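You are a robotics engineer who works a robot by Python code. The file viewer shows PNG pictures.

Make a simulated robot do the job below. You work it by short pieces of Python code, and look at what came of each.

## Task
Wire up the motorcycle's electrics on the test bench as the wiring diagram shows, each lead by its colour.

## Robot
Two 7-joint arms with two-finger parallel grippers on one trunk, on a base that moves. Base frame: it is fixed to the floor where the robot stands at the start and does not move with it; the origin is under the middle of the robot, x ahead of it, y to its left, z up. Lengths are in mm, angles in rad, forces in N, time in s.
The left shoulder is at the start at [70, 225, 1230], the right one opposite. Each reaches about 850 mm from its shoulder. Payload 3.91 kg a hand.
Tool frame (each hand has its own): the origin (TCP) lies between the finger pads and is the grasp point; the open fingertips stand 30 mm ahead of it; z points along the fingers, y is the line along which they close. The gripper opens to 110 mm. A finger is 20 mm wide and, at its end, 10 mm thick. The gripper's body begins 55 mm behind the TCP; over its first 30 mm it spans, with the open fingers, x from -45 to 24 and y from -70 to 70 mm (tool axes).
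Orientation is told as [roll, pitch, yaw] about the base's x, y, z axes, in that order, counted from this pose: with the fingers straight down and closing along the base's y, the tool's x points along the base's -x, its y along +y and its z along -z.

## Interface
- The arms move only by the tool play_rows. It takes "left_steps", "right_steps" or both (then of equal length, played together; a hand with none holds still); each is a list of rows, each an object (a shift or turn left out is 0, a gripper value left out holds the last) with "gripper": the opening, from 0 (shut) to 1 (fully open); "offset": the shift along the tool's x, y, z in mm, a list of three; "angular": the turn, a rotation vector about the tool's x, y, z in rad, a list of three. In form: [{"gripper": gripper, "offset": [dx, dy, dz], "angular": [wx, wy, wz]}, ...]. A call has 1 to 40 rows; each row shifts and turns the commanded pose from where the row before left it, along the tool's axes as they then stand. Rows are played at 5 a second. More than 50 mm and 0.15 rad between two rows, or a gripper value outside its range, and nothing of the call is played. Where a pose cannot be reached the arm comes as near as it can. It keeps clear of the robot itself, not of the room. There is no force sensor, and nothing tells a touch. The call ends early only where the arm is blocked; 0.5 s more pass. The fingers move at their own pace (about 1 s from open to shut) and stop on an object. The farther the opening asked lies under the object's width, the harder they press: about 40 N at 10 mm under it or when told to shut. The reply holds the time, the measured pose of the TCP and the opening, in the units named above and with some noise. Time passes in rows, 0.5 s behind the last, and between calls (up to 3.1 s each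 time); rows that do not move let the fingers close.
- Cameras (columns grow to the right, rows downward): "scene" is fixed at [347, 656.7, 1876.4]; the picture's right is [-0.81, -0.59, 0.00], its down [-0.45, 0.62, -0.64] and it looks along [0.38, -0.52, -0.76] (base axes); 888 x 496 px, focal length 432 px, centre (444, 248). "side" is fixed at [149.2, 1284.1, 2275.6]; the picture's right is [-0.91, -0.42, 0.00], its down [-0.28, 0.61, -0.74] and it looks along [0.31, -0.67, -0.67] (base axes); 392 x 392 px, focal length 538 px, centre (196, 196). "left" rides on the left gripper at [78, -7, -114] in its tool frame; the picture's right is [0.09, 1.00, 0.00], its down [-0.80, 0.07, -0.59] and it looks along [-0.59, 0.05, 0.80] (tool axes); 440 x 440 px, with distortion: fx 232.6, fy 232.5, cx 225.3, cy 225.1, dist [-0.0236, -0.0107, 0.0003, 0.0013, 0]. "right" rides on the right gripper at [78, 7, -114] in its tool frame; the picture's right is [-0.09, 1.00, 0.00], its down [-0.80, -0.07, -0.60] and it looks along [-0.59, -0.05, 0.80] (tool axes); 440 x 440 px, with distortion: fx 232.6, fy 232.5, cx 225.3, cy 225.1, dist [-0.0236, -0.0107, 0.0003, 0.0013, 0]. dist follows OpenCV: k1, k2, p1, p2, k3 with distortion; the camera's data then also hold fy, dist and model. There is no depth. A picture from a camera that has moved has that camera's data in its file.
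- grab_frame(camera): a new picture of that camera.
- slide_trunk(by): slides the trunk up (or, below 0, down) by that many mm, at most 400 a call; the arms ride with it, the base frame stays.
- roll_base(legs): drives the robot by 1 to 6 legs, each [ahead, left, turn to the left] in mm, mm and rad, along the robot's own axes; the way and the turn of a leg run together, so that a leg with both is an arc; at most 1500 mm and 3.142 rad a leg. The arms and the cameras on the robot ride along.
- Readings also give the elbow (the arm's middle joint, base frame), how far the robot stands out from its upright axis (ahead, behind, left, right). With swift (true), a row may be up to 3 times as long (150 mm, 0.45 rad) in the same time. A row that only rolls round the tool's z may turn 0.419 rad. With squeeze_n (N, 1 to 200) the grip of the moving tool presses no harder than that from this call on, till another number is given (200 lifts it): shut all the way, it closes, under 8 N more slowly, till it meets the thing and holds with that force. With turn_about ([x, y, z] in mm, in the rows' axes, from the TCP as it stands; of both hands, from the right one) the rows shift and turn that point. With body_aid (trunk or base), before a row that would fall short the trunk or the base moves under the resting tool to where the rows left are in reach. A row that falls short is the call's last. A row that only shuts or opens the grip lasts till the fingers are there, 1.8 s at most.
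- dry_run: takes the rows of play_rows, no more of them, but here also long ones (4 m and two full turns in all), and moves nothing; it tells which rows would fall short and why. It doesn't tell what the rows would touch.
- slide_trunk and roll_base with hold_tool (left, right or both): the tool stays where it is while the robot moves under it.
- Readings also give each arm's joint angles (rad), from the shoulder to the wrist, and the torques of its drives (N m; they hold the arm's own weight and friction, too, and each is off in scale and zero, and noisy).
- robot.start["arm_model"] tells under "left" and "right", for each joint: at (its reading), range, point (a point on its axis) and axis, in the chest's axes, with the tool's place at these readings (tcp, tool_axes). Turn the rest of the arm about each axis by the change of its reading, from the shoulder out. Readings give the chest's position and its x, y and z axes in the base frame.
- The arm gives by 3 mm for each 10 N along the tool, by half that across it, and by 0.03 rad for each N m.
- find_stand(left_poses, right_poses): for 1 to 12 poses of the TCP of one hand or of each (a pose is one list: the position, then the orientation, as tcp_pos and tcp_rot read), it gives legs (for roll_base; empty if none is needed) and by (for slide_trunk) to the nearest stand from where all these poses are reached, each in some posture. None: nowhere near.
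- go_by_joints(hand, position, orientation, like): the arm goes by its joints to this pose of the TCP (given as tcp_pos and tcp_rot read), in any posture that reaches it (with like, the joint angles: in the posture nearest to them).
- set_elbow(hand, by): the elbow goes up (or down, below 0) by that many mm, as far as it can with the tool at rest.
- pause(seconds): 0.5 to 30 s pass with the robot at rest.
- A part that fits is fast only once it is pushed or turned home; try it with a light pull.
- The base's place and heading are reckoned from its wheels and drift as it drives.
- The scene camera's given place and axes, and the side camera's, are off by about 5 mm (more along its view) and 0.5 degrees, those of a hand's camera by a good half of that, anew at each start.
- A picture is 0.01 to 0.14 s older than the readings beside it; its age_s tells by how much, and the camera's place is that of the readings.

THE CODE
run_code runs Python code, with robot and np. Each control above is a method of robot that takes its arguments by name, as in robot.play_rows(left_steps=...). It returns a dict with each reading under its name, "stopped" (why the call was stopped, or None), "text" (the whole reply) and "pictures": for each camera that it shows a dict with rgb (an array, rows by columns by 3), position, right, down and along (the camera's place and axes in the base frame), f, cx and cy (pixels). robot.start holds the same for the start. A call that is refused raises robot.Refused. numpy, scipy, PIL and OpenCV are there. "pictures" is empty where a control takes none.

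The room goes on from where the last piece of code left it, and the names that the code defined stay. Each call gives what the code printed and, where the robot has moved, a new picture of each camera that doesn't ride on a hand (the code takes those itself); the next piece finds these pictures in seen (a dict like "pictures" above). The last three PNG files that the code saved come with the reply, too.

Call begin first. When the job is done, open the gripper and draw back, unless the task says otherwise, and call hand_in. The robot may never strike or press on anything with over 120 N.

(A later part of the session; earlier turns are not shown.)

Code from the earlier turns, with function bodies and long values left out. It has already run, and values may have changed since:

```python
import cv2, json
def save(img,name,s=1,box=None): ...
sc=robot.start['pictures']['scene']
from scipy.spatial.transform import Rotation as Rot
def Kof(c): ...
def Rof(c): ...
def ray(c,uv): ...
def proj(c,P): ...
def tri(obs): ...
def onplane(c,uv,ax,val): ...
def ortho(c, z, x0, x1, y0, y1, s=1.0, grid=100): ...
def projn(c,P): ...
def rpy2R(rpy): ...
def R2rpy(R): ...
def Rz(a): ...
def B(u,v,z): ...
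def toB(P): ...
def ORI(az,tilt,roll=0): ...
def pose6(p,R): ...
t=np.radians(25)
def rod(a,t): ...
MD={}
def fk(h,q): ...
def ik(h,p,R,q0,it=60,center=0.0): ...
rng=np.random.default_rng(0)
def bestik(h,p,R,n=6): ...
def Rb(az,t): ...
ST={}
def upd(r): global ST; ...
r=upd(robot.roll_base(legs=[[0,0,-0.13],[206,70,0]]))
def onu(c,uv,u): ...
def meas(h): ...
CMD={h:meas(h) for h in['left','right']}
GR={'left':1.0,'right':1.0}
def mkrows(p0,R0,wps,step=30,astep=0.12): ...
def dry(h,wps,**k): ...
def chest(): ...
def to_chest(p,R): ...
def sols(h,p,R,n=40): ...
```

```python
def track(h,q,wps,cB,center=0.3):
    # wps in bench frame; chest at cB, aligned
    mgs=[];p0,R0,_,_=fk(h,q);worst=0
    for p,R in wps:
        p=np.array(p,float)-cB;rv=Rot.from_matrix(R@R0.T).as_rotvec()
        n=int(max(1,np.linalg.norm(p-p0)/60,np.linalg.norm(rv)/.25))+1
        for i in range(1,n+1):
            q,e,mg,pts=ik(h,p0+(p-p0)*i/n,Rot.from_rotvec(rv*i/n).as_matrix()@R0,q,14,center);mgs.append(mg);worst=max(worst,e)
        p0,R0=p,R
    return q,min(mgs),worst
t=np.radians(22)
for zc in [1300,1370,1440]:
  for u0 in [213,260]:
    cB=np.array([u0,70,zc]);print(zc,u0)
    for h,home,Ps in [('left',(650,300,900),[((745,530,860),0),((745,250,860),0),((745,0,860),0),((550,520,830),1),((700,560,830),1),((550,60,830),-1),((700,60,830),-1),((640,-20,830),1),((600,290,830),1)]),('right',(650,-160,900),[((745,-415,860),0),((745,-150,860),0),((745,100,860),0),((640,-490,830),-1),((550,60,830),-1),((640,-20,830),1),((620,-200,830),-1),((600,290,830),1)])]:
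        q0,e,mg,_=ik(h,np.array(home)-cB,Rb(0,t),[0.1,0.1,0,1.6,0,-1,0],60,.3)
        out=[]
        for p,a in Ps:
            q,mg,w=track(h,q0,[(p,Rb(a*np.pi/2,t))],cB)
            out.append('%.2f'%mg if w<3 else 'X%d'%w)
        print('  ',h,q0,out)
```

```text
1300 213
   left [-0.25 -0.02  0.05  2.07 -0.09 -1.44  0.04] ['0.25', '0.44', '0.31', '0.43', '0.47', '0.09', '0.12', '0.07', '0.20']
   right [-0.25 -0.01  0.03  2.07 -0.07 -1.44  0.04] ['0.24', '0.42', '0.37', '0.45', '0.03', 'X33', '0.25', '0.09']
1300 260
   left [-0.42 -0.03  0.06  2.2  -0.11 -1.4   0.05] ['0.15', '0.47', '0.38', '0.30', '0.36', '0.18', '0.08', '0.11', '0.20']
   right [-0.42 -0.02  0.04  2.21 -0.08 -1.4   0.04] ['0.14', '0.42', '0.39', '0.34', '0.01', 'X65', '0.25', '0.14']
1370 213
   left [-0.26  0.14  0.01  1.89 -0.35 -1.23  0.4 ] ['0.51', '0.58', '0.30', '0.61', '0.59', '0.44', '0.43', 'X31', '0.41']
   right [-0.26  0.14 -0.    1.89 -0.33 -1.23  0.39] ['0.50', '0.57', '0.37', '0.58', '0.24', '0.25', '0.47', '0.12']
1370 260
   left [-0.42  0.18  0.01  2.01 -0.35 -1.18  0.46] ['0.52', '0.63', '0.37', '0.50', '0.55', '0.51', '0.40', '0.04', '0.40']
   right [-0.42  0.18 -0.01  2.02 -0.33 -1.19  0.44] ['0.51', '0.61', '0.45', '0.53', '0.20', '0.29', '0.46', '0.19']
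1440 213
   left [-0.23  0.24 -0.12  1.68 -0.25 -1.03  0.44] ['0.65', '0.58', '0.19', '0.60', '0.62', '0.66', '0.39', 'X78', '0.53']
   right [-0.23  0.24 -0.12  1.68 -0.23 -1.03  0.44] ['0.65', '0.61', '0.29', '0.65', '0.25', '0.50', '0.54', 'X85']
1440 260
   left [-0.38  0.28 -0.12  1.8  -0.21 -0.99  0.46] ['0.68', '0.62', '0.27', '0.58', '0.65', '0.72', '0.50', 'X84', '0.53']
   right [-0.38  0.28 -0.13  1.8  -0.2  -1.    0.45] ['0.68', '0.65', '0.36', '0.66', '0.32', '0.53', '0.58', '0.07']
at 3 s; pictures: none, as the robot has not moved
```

```python
r=upd(robot.slide_trunk(by=170));print(r['stopped'],ST['chest position'])
def gbj(h,p,R,q0):
    pc,Rc=to_chest(p,R);q,e,mg,pts=ik(h,pc,Rc,q0,80,.3)
    print('plan',q,round(e,1),round(mg,2))
    r=upd(robot.go_by_joints(hand=h,position=[float(a) for a in p],orientation=[float(a) for a in R2rpy(R)],like=[float(a) for a in q]))
    CMD[h]=meas(h);print(r['stopped'],toB(ST[h+'_tcp_pos']),ST[h+'_joint angles'],toB(ST[h+'_elbow']))
    return r
QD=[-0.2,0.2,0,1.9,-0.2,-1.1,0.3]
r=gbj('left',B(690,330,1240),ORI(0,np.radians(72)),QD)
print(r['text'])
```

```text
None [220.4, 42.0, 1399.2]
plan [-0.36  0.36  0.22  2.5  -0.3  -0.86  0.6 ] 0.0 0.01
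None [ 690.02  329.4  1239.6 ] [-0.492, 0.988, 0.131, 2.51, 0.035, -0.846, 0.967] [ 223.88  547.58 1246.8 ]
time_s: 9.9
left_tcp_pos: [725.7, 240.8, 1239.6]
left_tcp_rot: [0.006, -1.257, -0.132]
left_opening: 110.2
left_joint angles: [-0.492, 0.988, 0.131, 2.51, 0.035, -0.846, 0.967]
left_joint torques: [2.92, 5.38, 2.81, 7.66, 1.66, 0.54, 0.09]
left_elbow: [290.4, 515.4, 1246.8]
right_tcp_pos: [580.4, -51.5, 1255.4]
right_tcp_rot: [0.0, 0.002, -0.131]
right_opening: 110.2
right_joint angles: [2.389, 0.365, -1.991, 2.089, -1.098, 0.607, -3.004]
right_joint torques: [12.48, 2.99, 6.89, -4.96, -0.02, 0.09, -0.01]
right_elbow: [443.7, -304.2, 1602.8]
trunk travel left (down, up): [-895.0, 45.0]
robot x, y, heading: [217.1, 37.0, -0.129]
stands out: [511.0, 265.0, 560.0, 382.0]
chest position: [219.6, 42.8, 1400.1]
chest axes: [[0.9914, -0.1311, -0.0028], [0.1311, 0.9914, -0.0011], [0.0029, 0.0007, 1.0]]
at 10 s; pictures: scene, side
```

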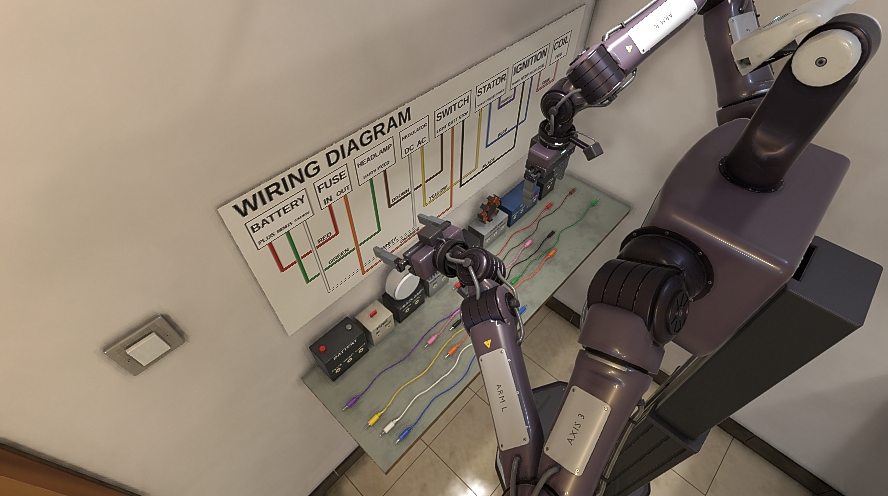

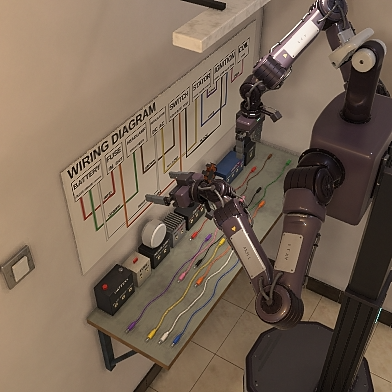

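```python
r=gbj('right',B(720,-170,1190),ORI(0,np.radians(72)),QD)
print(ST['stands out'])
FR=[]
def grab(h,tag=''):
    r=robot.grab_frame(camera=h);c=r['pictures'][h];upd(r)
    c['hand']=h;c['tag']=tag;c['id']=len(FR)
    if h in CMD: c['tcp']=meas(h);c['cmd']=CMD[h];c['q']=ST[h+'_joint angles'];c['open']=ST[h+'_opening']
    FR.append(c);return c
def up(c,s=2,box=None):
    im=c['rgb']
    if box is not None: im=im[box[1]:box[3],box[0]:box[2]]
    return cv2.resize(im,None,fx=s,fy=s,interpolation=cv2.INTER_CUBIC)[::-1,::-1]
a=grab('left');b=grab('right')
save(up(a,4,(0,0,440,280)),'a.png');save(up(b,4,(0,0,440,280)),'b.png')
```

```text
plan [-0.29  0.5  -0.12  2.33  0.14 -0.77  0.4 ] 0.0 0.19
None [ 720.16 -169.54 1190.6 ] [-0.141, 1.002, -0.396, 2.334, 0.361, -0.819, 0.759] [ 269.95 -404.6  1232.  ]
[545.0, 265.0, 559.0, 553.0]
at 16 s; pictures: scene, side, a.png, b.png
```

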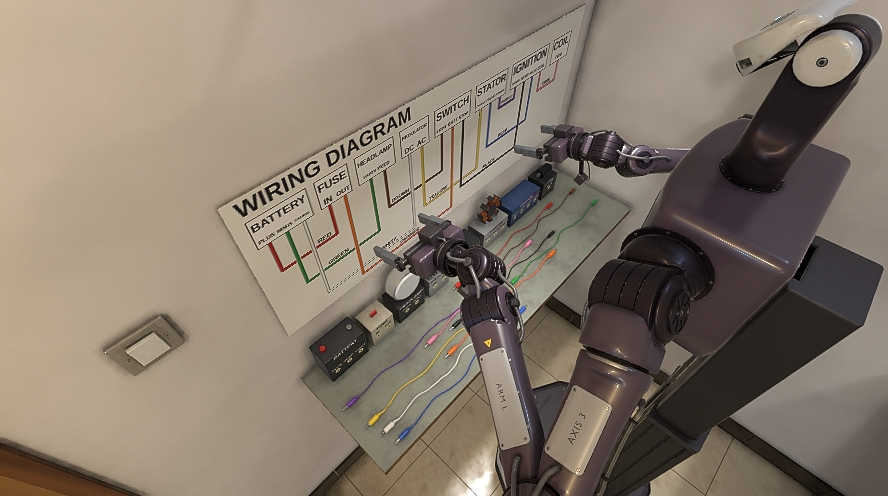

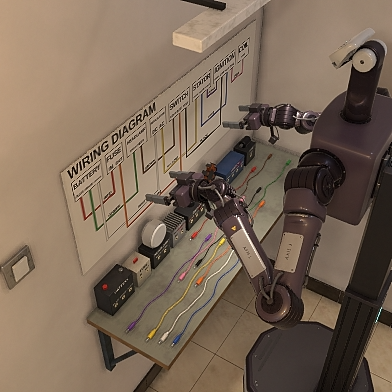

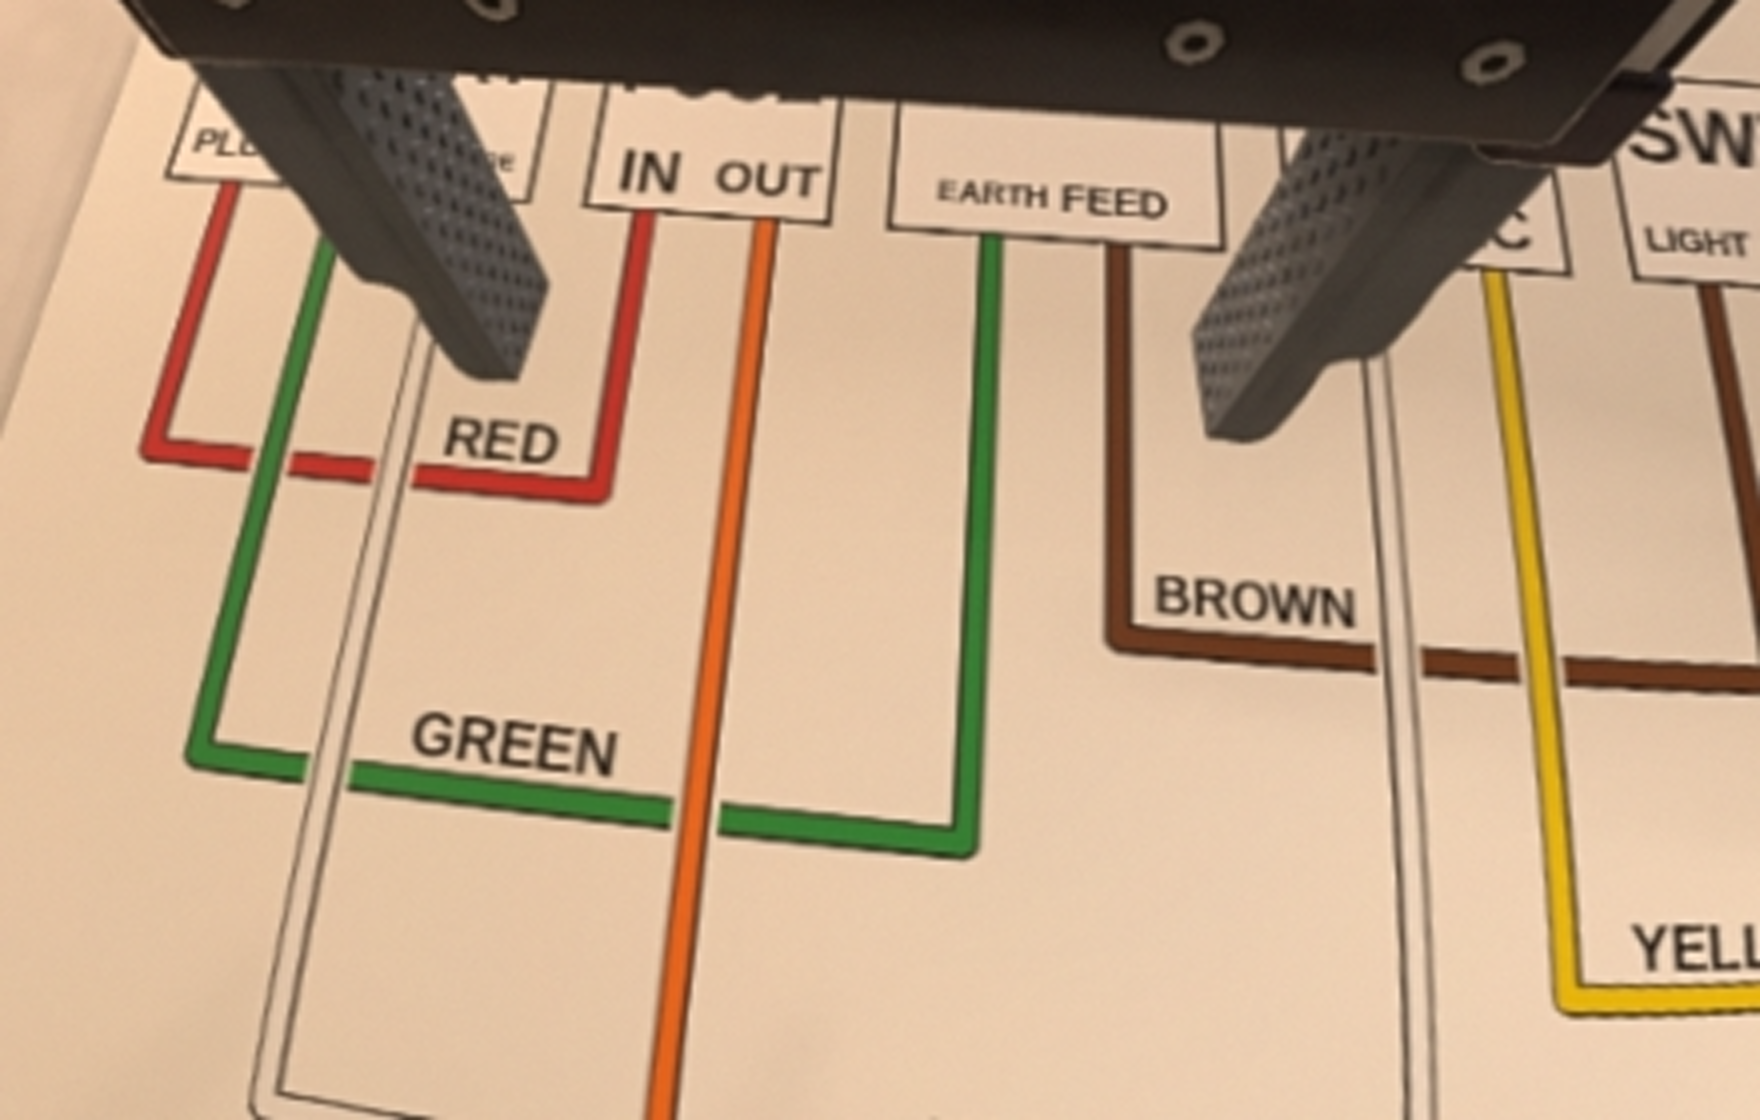

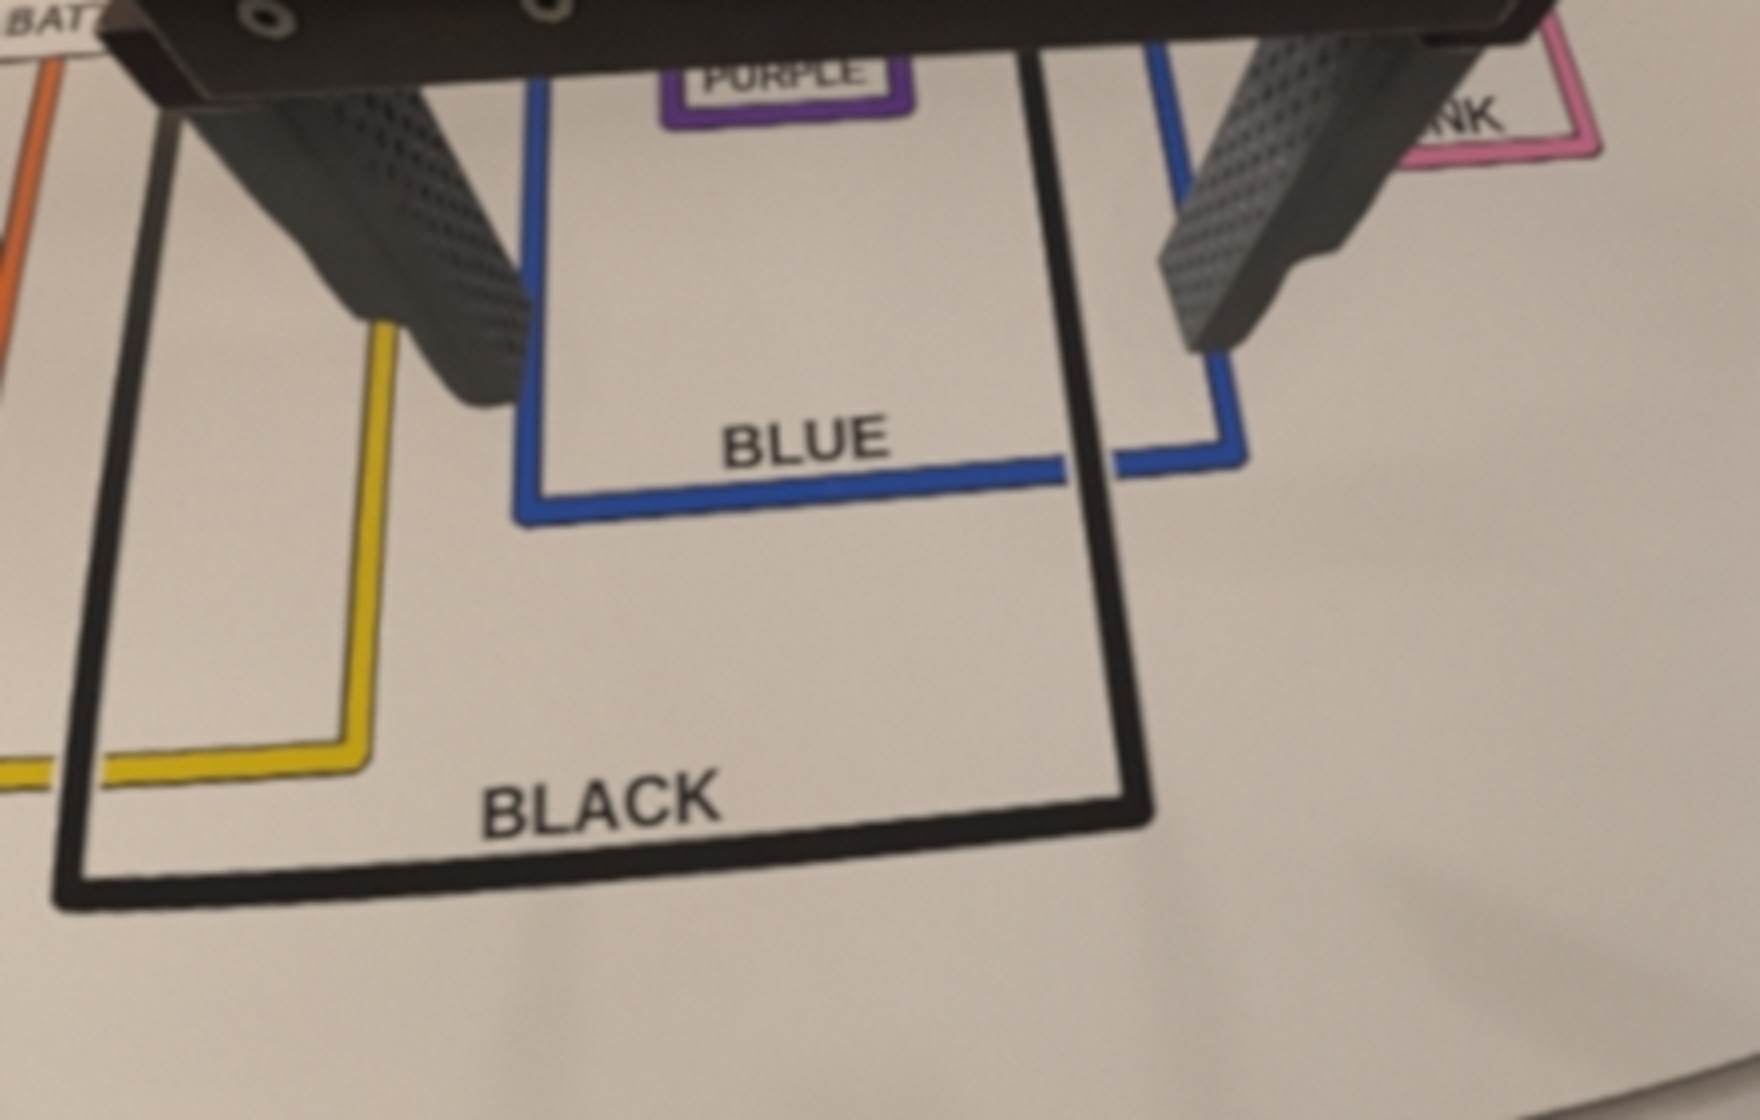

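```python
LOG=[]
def perr(h):
    p,R=meas(h);pc,Rc=CMD[h]
    return toB(p-pc),toB(Rot.from_matrix(R@Rc.T).as_rotvec())
def info(h):
    e,a=perr(h)
    return f"{h} tcp {toB(meas(h)[0]).round(1)} err {e.round(1)} aerr(mrad) {(a*1000).round(0)} open {ST[h+'_opening']} q {np.array(ST[h+'_joint angles'])} elb {toB(ST[h+'_elbow']).round(0)} out {ST['stands out'][3]}"
class Stop(Exception):pass
def mv(h,wps,step=35,astep=0.12,grip=None,hold=0,check=True,quiet=False,allow=False,**kw):
    if isinstance(wps,tuple):wps=[wps]
    rows,poses=mkrows(*CMD[h],wps,step,astep)
    if grip is not None:
        GR[h]=grip
        for r_ in rows:r_['gripper']=float(grip)
    for i in range(hold): rows.append(dict(offset=[0,0,0]));poses.append(poses[-1])
    for i in range(0,len(rows),40):
        ch=rows[i:i+40]
        if check:
            d=robot.dry_run(**{h+'_steps':ch})['text']
            if 'short' in d and 'would fall short' in d: raise Stop(d)
        r=upd(robot.play_rows(**{h+'_steps':ch},**kw));LOG.append(r['text'])
        CMD[h]=poses[min(i+40,len(rows))-1]
        if r['stopped']:
            print('STOPPED',r['text'])
            CMD[h]=meas(h)
            if not allow: raise Stop(r['stopped'])
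            return r
    if not quiet:print(info(h))
    return r
D=np.radians
print(dry('left',[(B(745,420,1290),ORI(0,D(85)))]))
r=mv('left',(B(745,420,1290),ORI(0,D(85))));print(r['text'])
r=mv('right',(B(750,-220,1280),ORI(0,D(88))))
a=grab('left');b=grab('right')
save(up(a,4,(0,0,440,280)),'a.png');save(up(b,4,(0,0,440,280)),'b.png')
```

```text
every row is in reach
left tcp [ 746.3  419.6 1290.6] err [ 1.3 -0.4  0.6] aerr(mrad) [-1. -0. -2.] open 110.2 q [-0.49  0.97  0.39  2.29 -0.05 -0.49  1.04] elb [ 219.  544. 1245.] out 553.0
time_s: 17.3
left_tcp_pos: [792.8, 323.3, 1290.6]
left_tcp_rot: [-0.012, -1.484, -0.115]
left_opening: 110.2
left_joint angles: [-0.492, 0.967, 0.389, 2.286, -0.049, -0.492, 1.04]
left_joint torques: [3.34, 6.93, 3.91, 6.5, 1.8, 0.63, 0.18]
left_elbow: [285.4, 512.5, 1245.4]
right_tcp_pos: [693.5, -257.6, 1190.7]
right_tcp_rot: [-0.001, -1.251, -0.122]
right_opening: 110.2
right_joint angles: [-0.143, 1.004, -0.396, 2.334, 0.363, -0.817, 0.759]
right_joint torques: [7.04, 8.24, 7.42, 6.56, 1.2, 0.71, -0.08]
right_elbow: [217.6, -438.0, 1230.8]
left joints allow a turn about the tool's z of: [4.189, -2.618]
trunk travel left (down, up): [-895.0, 45.0]
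robot x, y, heading: [217.1, 37.1, -0.129]
stands out: [566.0, 265.0, 555.0, 553.0]
chest position: [220.3, 43.7, 1401.0]
chest axes: [[0.9914, -0.1311, -0.0026], [0.1311, 0.9914, -0.0006], [0.0026, 0.0002, 1.0]]
right tcp [ 748.9 -220.7 1279.1] err [-1.1 -0.7 -0.9] aerr(mrad) [-1. -2. -5.] open 110.2 q [-0.2   1.13 -0.18  2.31  0.41 -0.61  0.86] elb [ 268. -426. 1266.] out 576.0
at 18 s; pictures: scene, side, a.png, b.png
```

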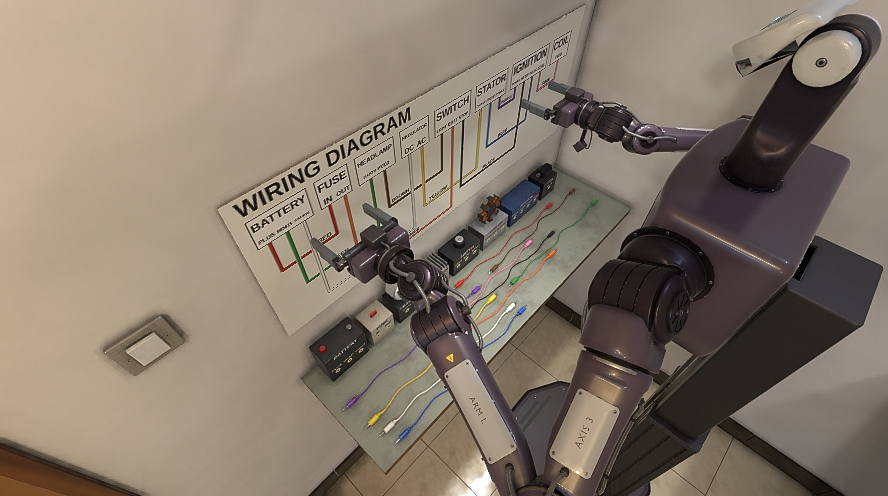

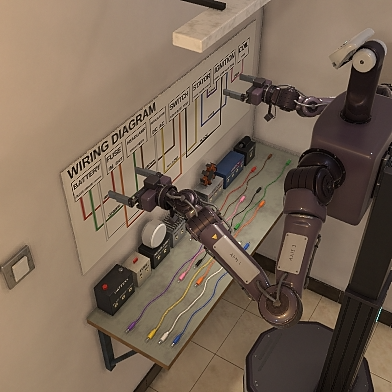

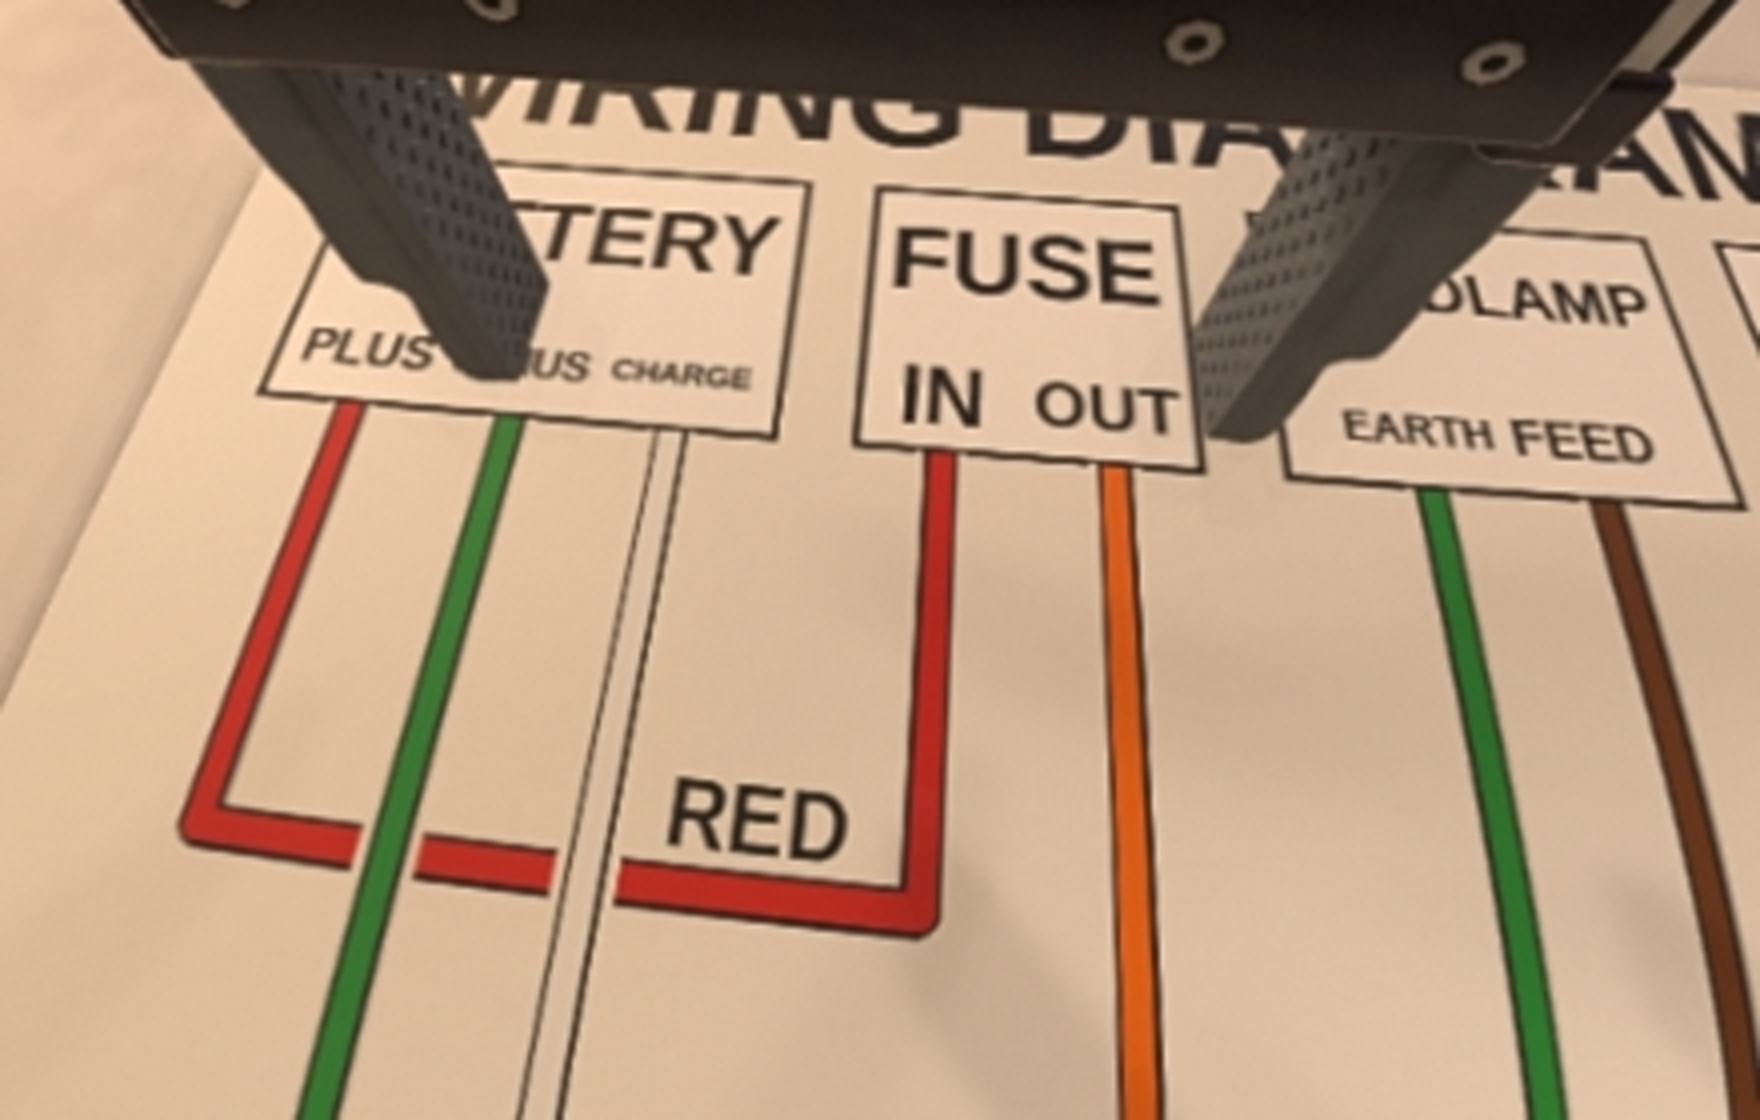

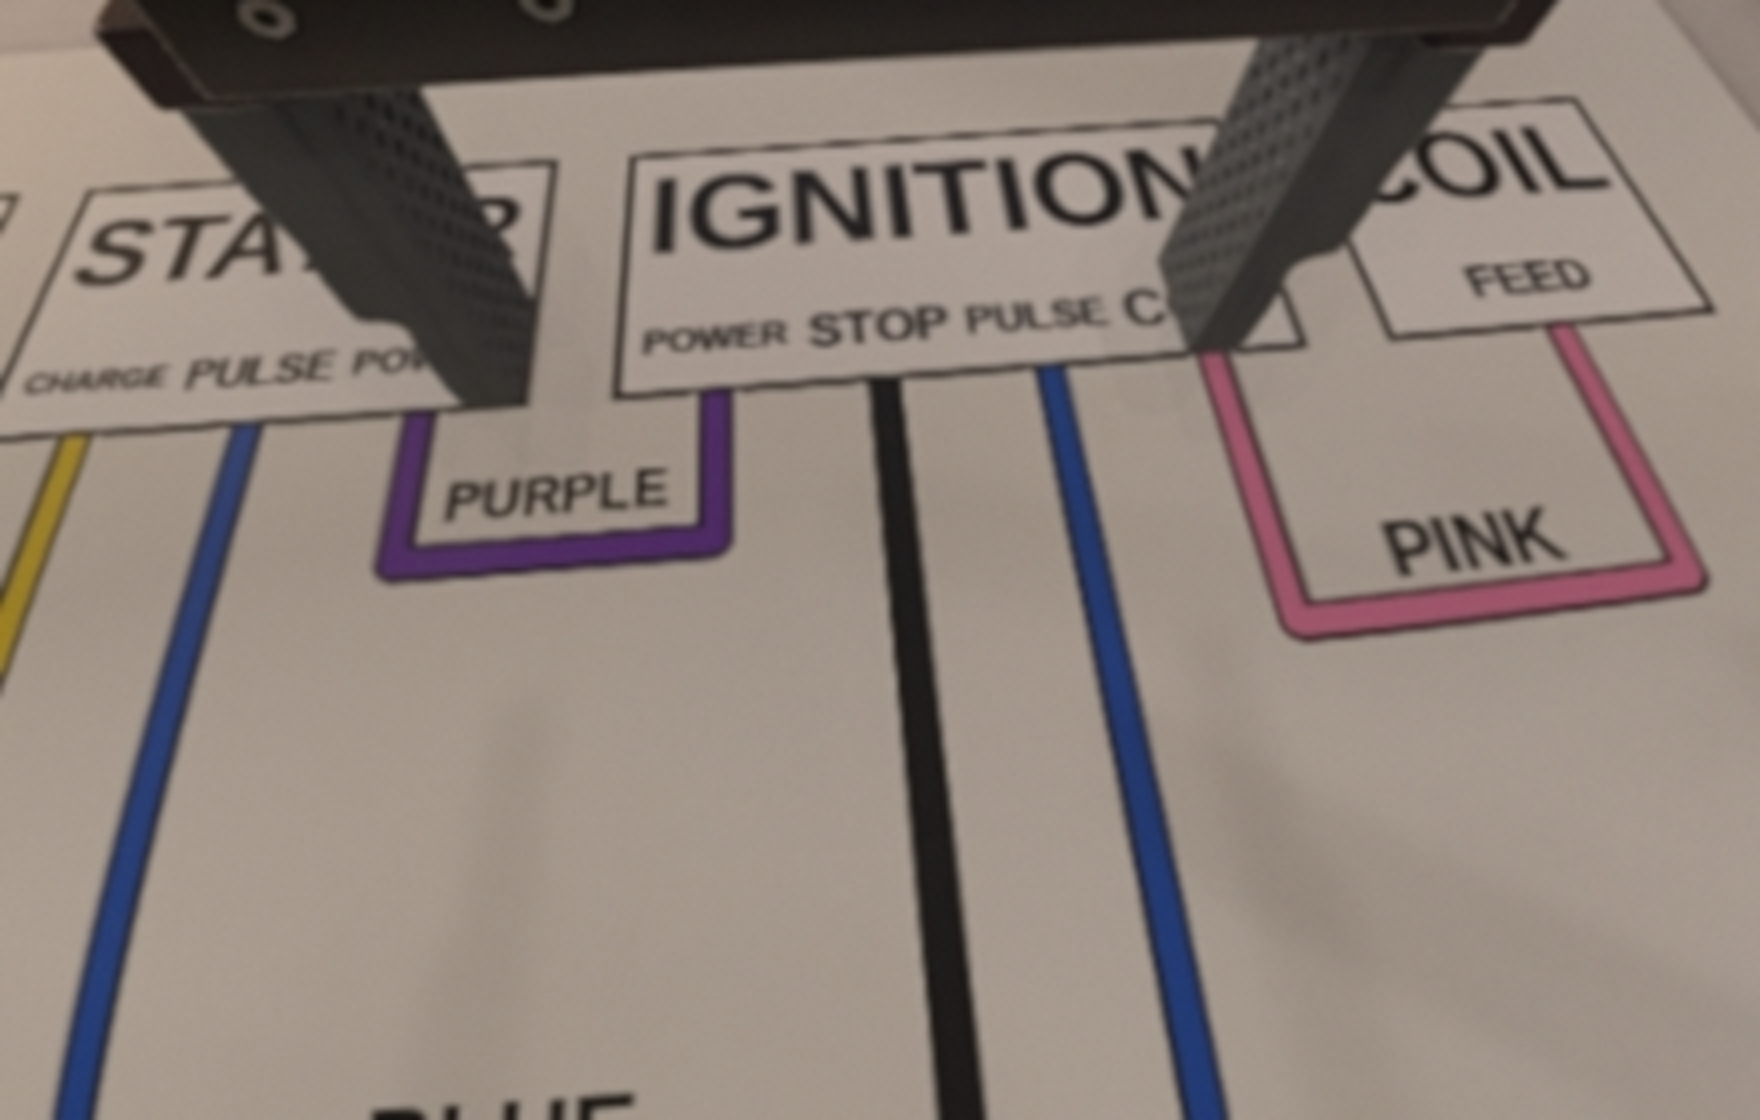

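```python
r=mv('right',[(B(700,-180,1150),ORI(0,D(65))),(B(680,-250,960),ORI(0,D(40)))])
r=mv('left',(B(745,110,1270),ORI(0,D(85))))
a=grab('left');b=grab('right')
save(up(a,3,(0,0,440,280)),'a.png');save(up(b,4,(0,0,440,280)),'b.png')
r=mv('left',(B(690,200,1130),ORI(0,D(65))))
a=grab('left');save(up(a,3,(0,0,440,280)),'c.png')
```

```text
right tcp [ 678.6 -249.8  957.6] err [-1.4  0.2 -2.4] aerr(mrad) [ 3. -2.  1.] open 110.2 q [-0.22  0.99 -0.34  1.91 -0.27 -0.66  1.18] elb [ 258. -407. 1231.] out 552.0
left tcp [ 747.8  111.3 1271.3] err [2.8 1.3 1.3] aerr(mrad) [ 1. -1. -1.] open 110.2 q [ 0.3   0.16 -0.95  2.1   1.17 -0.66 -0.36] elb [ 381.  322. 1119.] out 554.0
left tcp [ 689.9  201.2 1129.4] err [-0.1  1.2 -0.6] aerr(mrad) [-3. -3.  2.] open 110.2 q [-0.03  0.55 -0.82  2.25  0.95 -0.84  0.02] elb [ 286.  436. 1134.] out 553.0
at 26 s; pictures: scene, side, a.png, b.png, c.png
```

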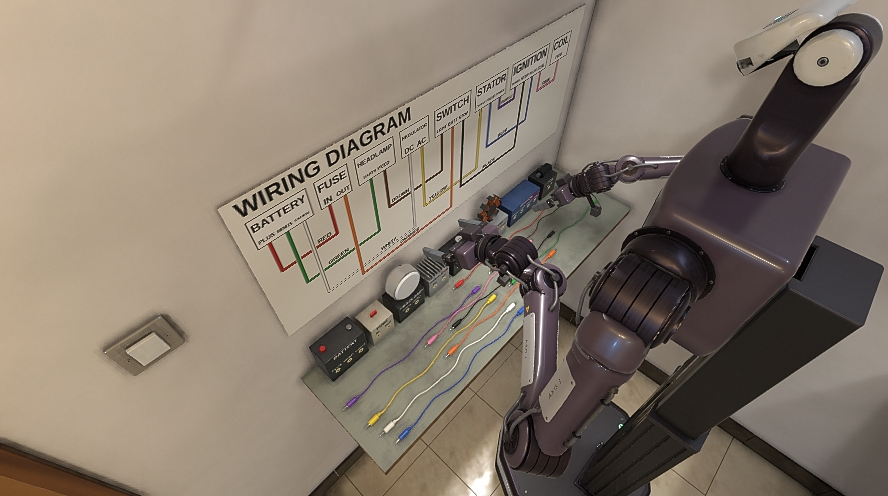

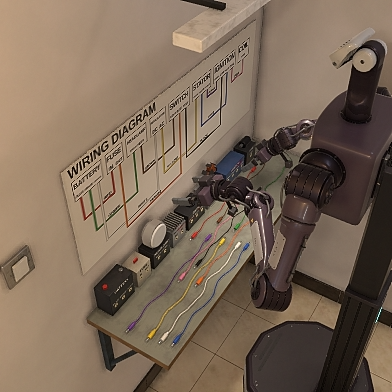

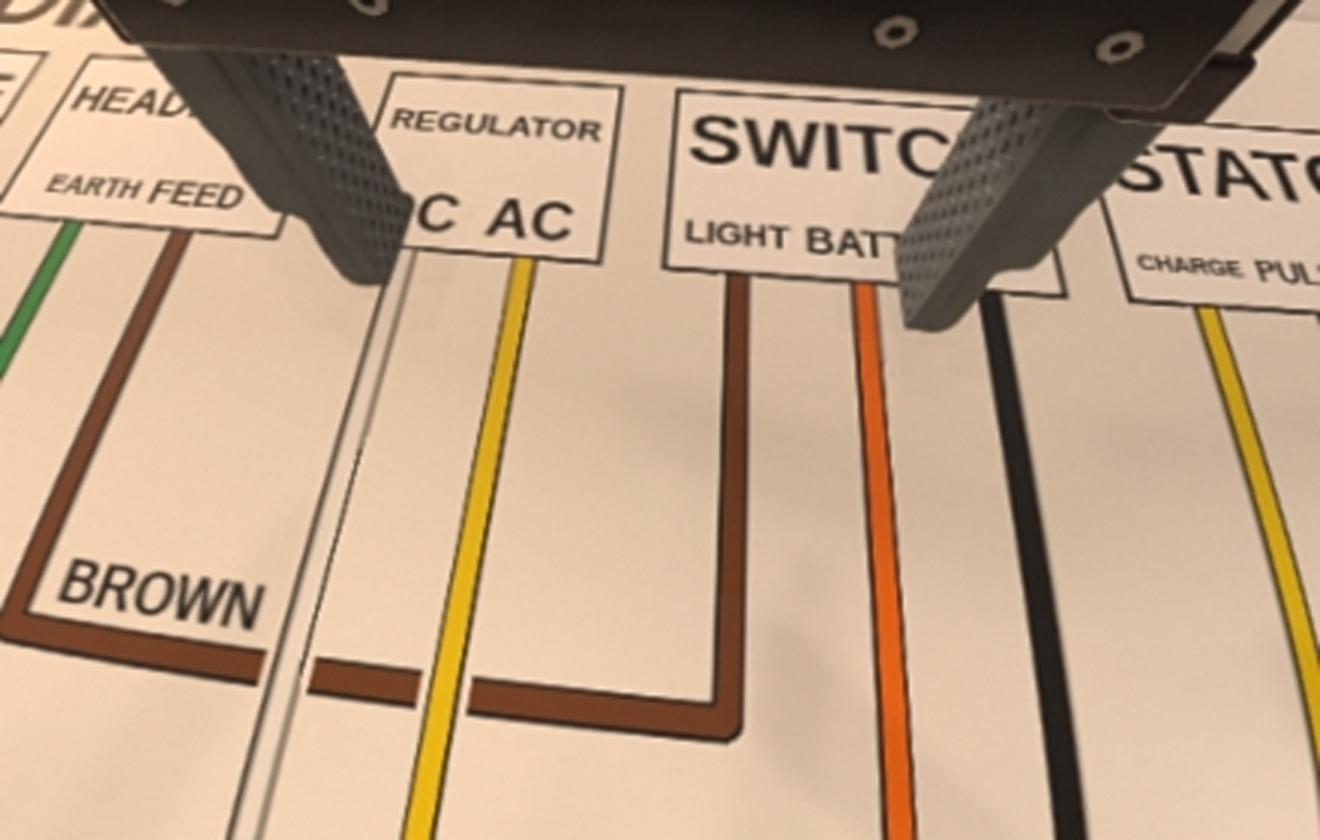

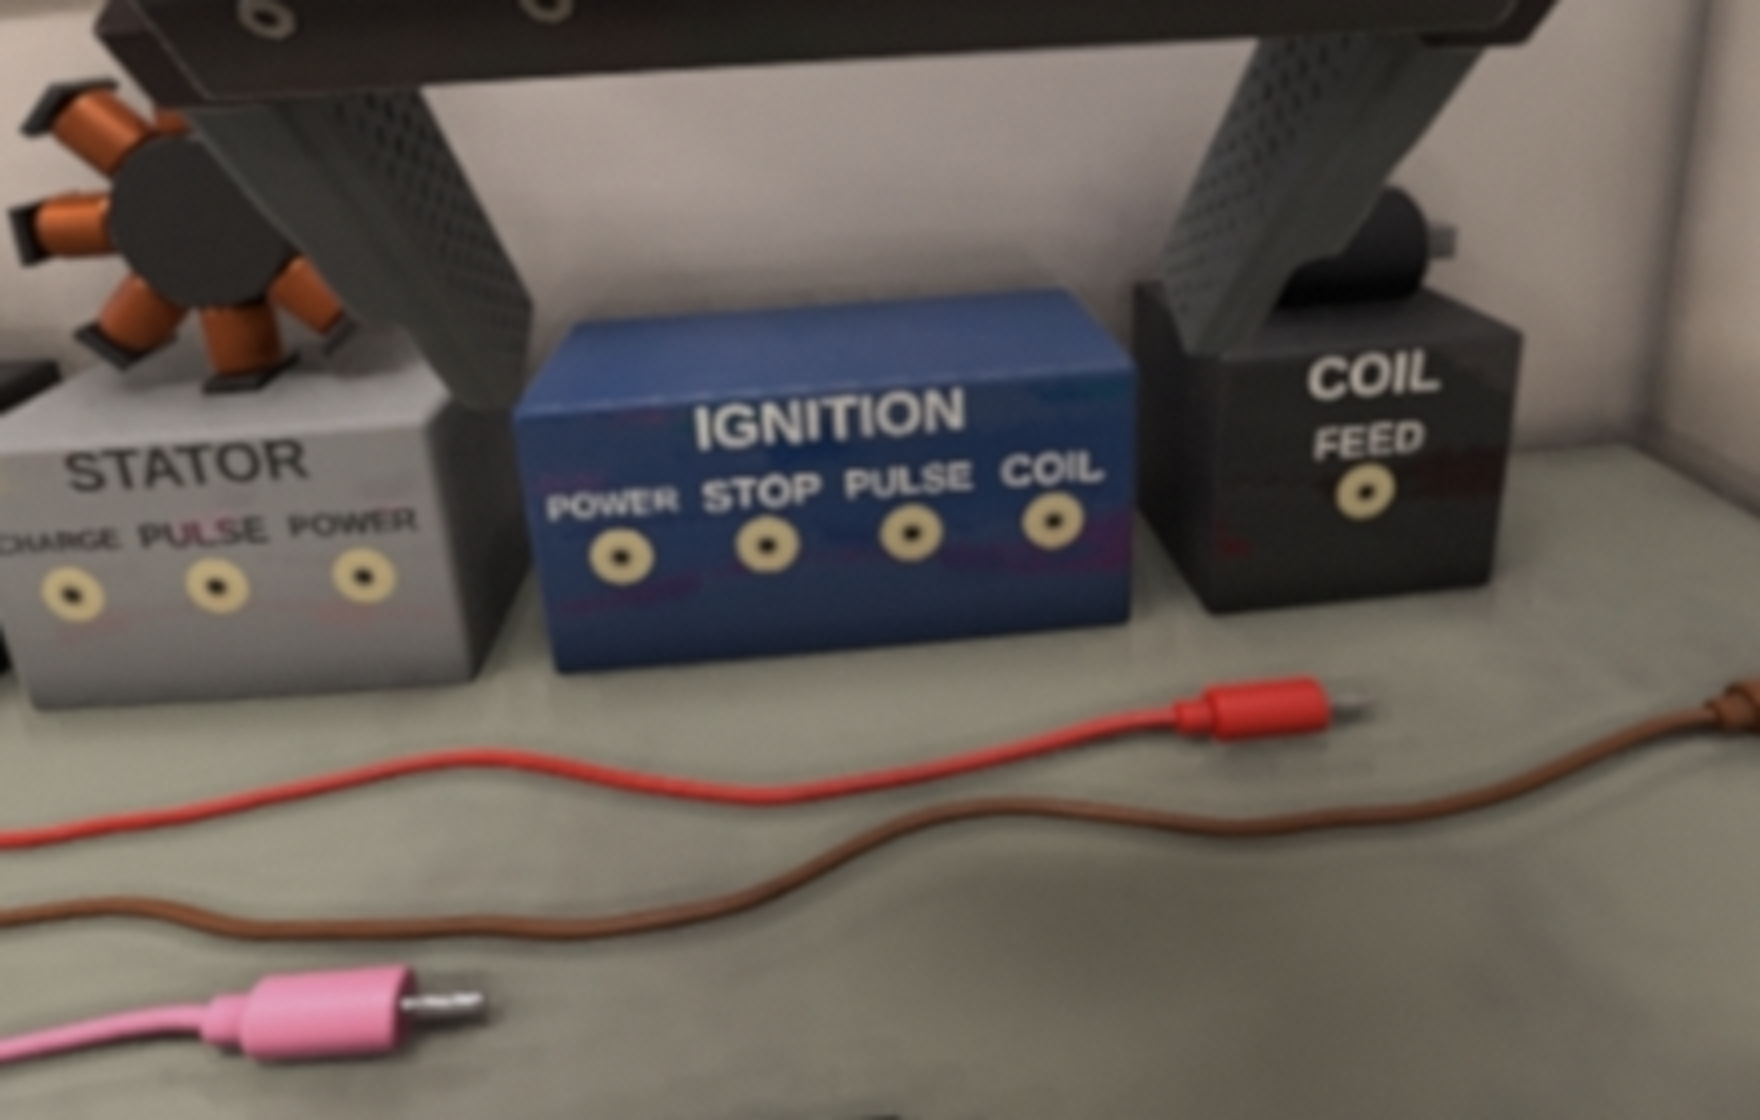

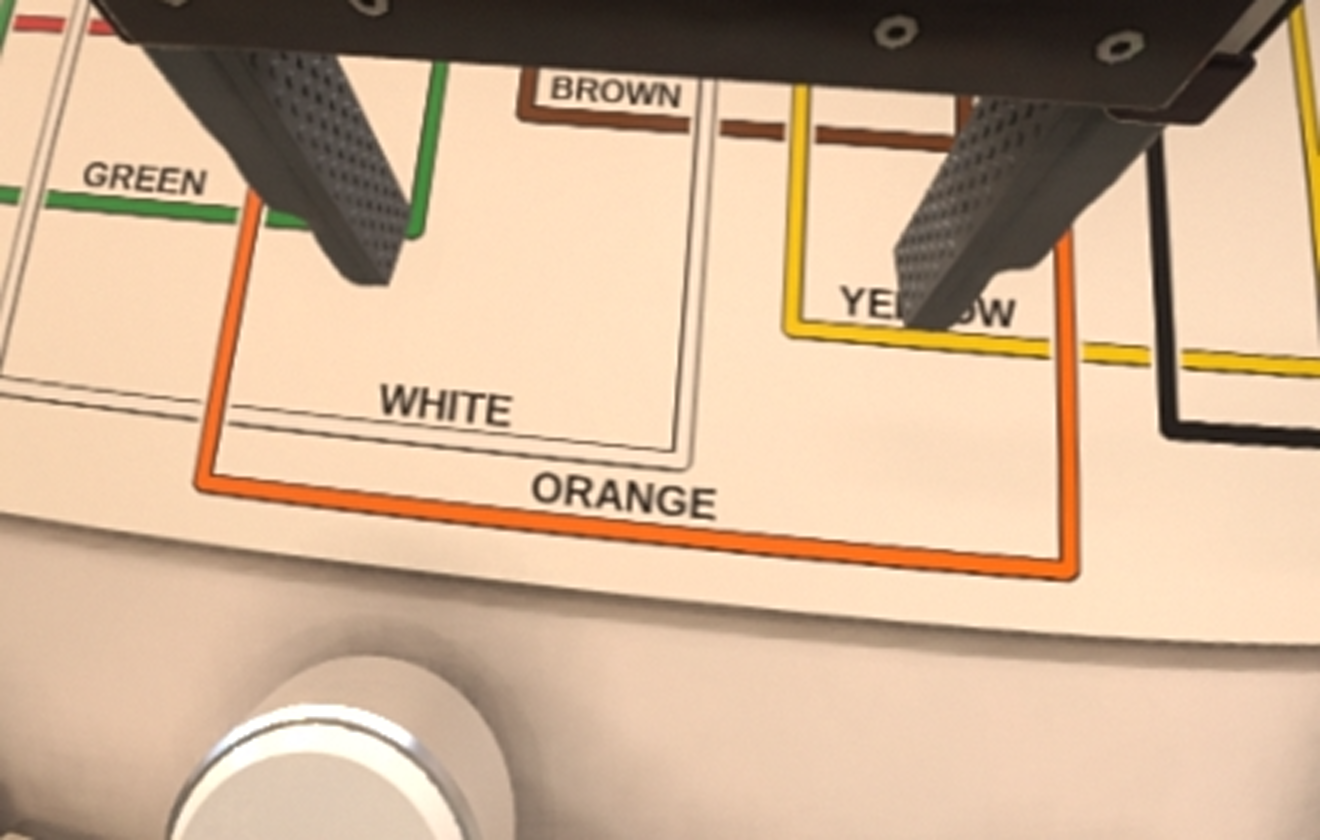

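```python
r=upd(robot.set_elbow(hand='right',by=-90));print(info('right'))
mv('left',(B(680,100,940),ORI(0,D(40))));a=grab('left','s');save(up(a,4,(0,0,440,280)),'a.png')
mv('left',(B(680,290,940),ORI(0,D(40))));a=grab('left','s');save(up(a,4,(0,0,440,280)),'b.png')
mv('left',(B(680,460,940),ORI(0,D(40))));a=grab('left','s');save(up(a,4,(0,0,440,280)),'c.png')
```

```text
right tcp [ 680.4 -249.8  957.2] err [ 0.4  0.2 -2.8] aerr(mrad) [ 2.  1. -1.] open 110.2 q [-0.35  0.46  0.08  1.9  -0.43 -0.77  0.67] elb [ 207. -292. 1142.] out 426.0
left tcp [681.3  98.9 940.5] err [ 1.3 -1.1  0.5] aerr(mrad) [ 4. -1.  3.] open 110.2 q [ 0.02  0.17 -0.88  1.68  0.78 -0.96  0.14] elb [ 300.  330. 1102.] out 427.0
left tcp [680.5 290.9 939.8] err [ 0.5  0.9 -0.2] aerr(mrad) [ 1. -1. -1.] open 110.2 q [-0.31  0.36 -0.21  1.91 -0.01 -0.86  0.42] elb [ 212.  395. 1122.] out 426.0
left tcp [679.4 459.5 940.3] err [-0.6 -0.5  0.3] aerr(mrad) [ 2. -1. -0.] open 110.2 q [-0.34  0.47  0.27  1.75 -0.58 -0.62  0.65] elb [ 211.  435. 1147.] out 426.0
at 33 s; pictures: scene, side, a.png, b.png, c.png
```

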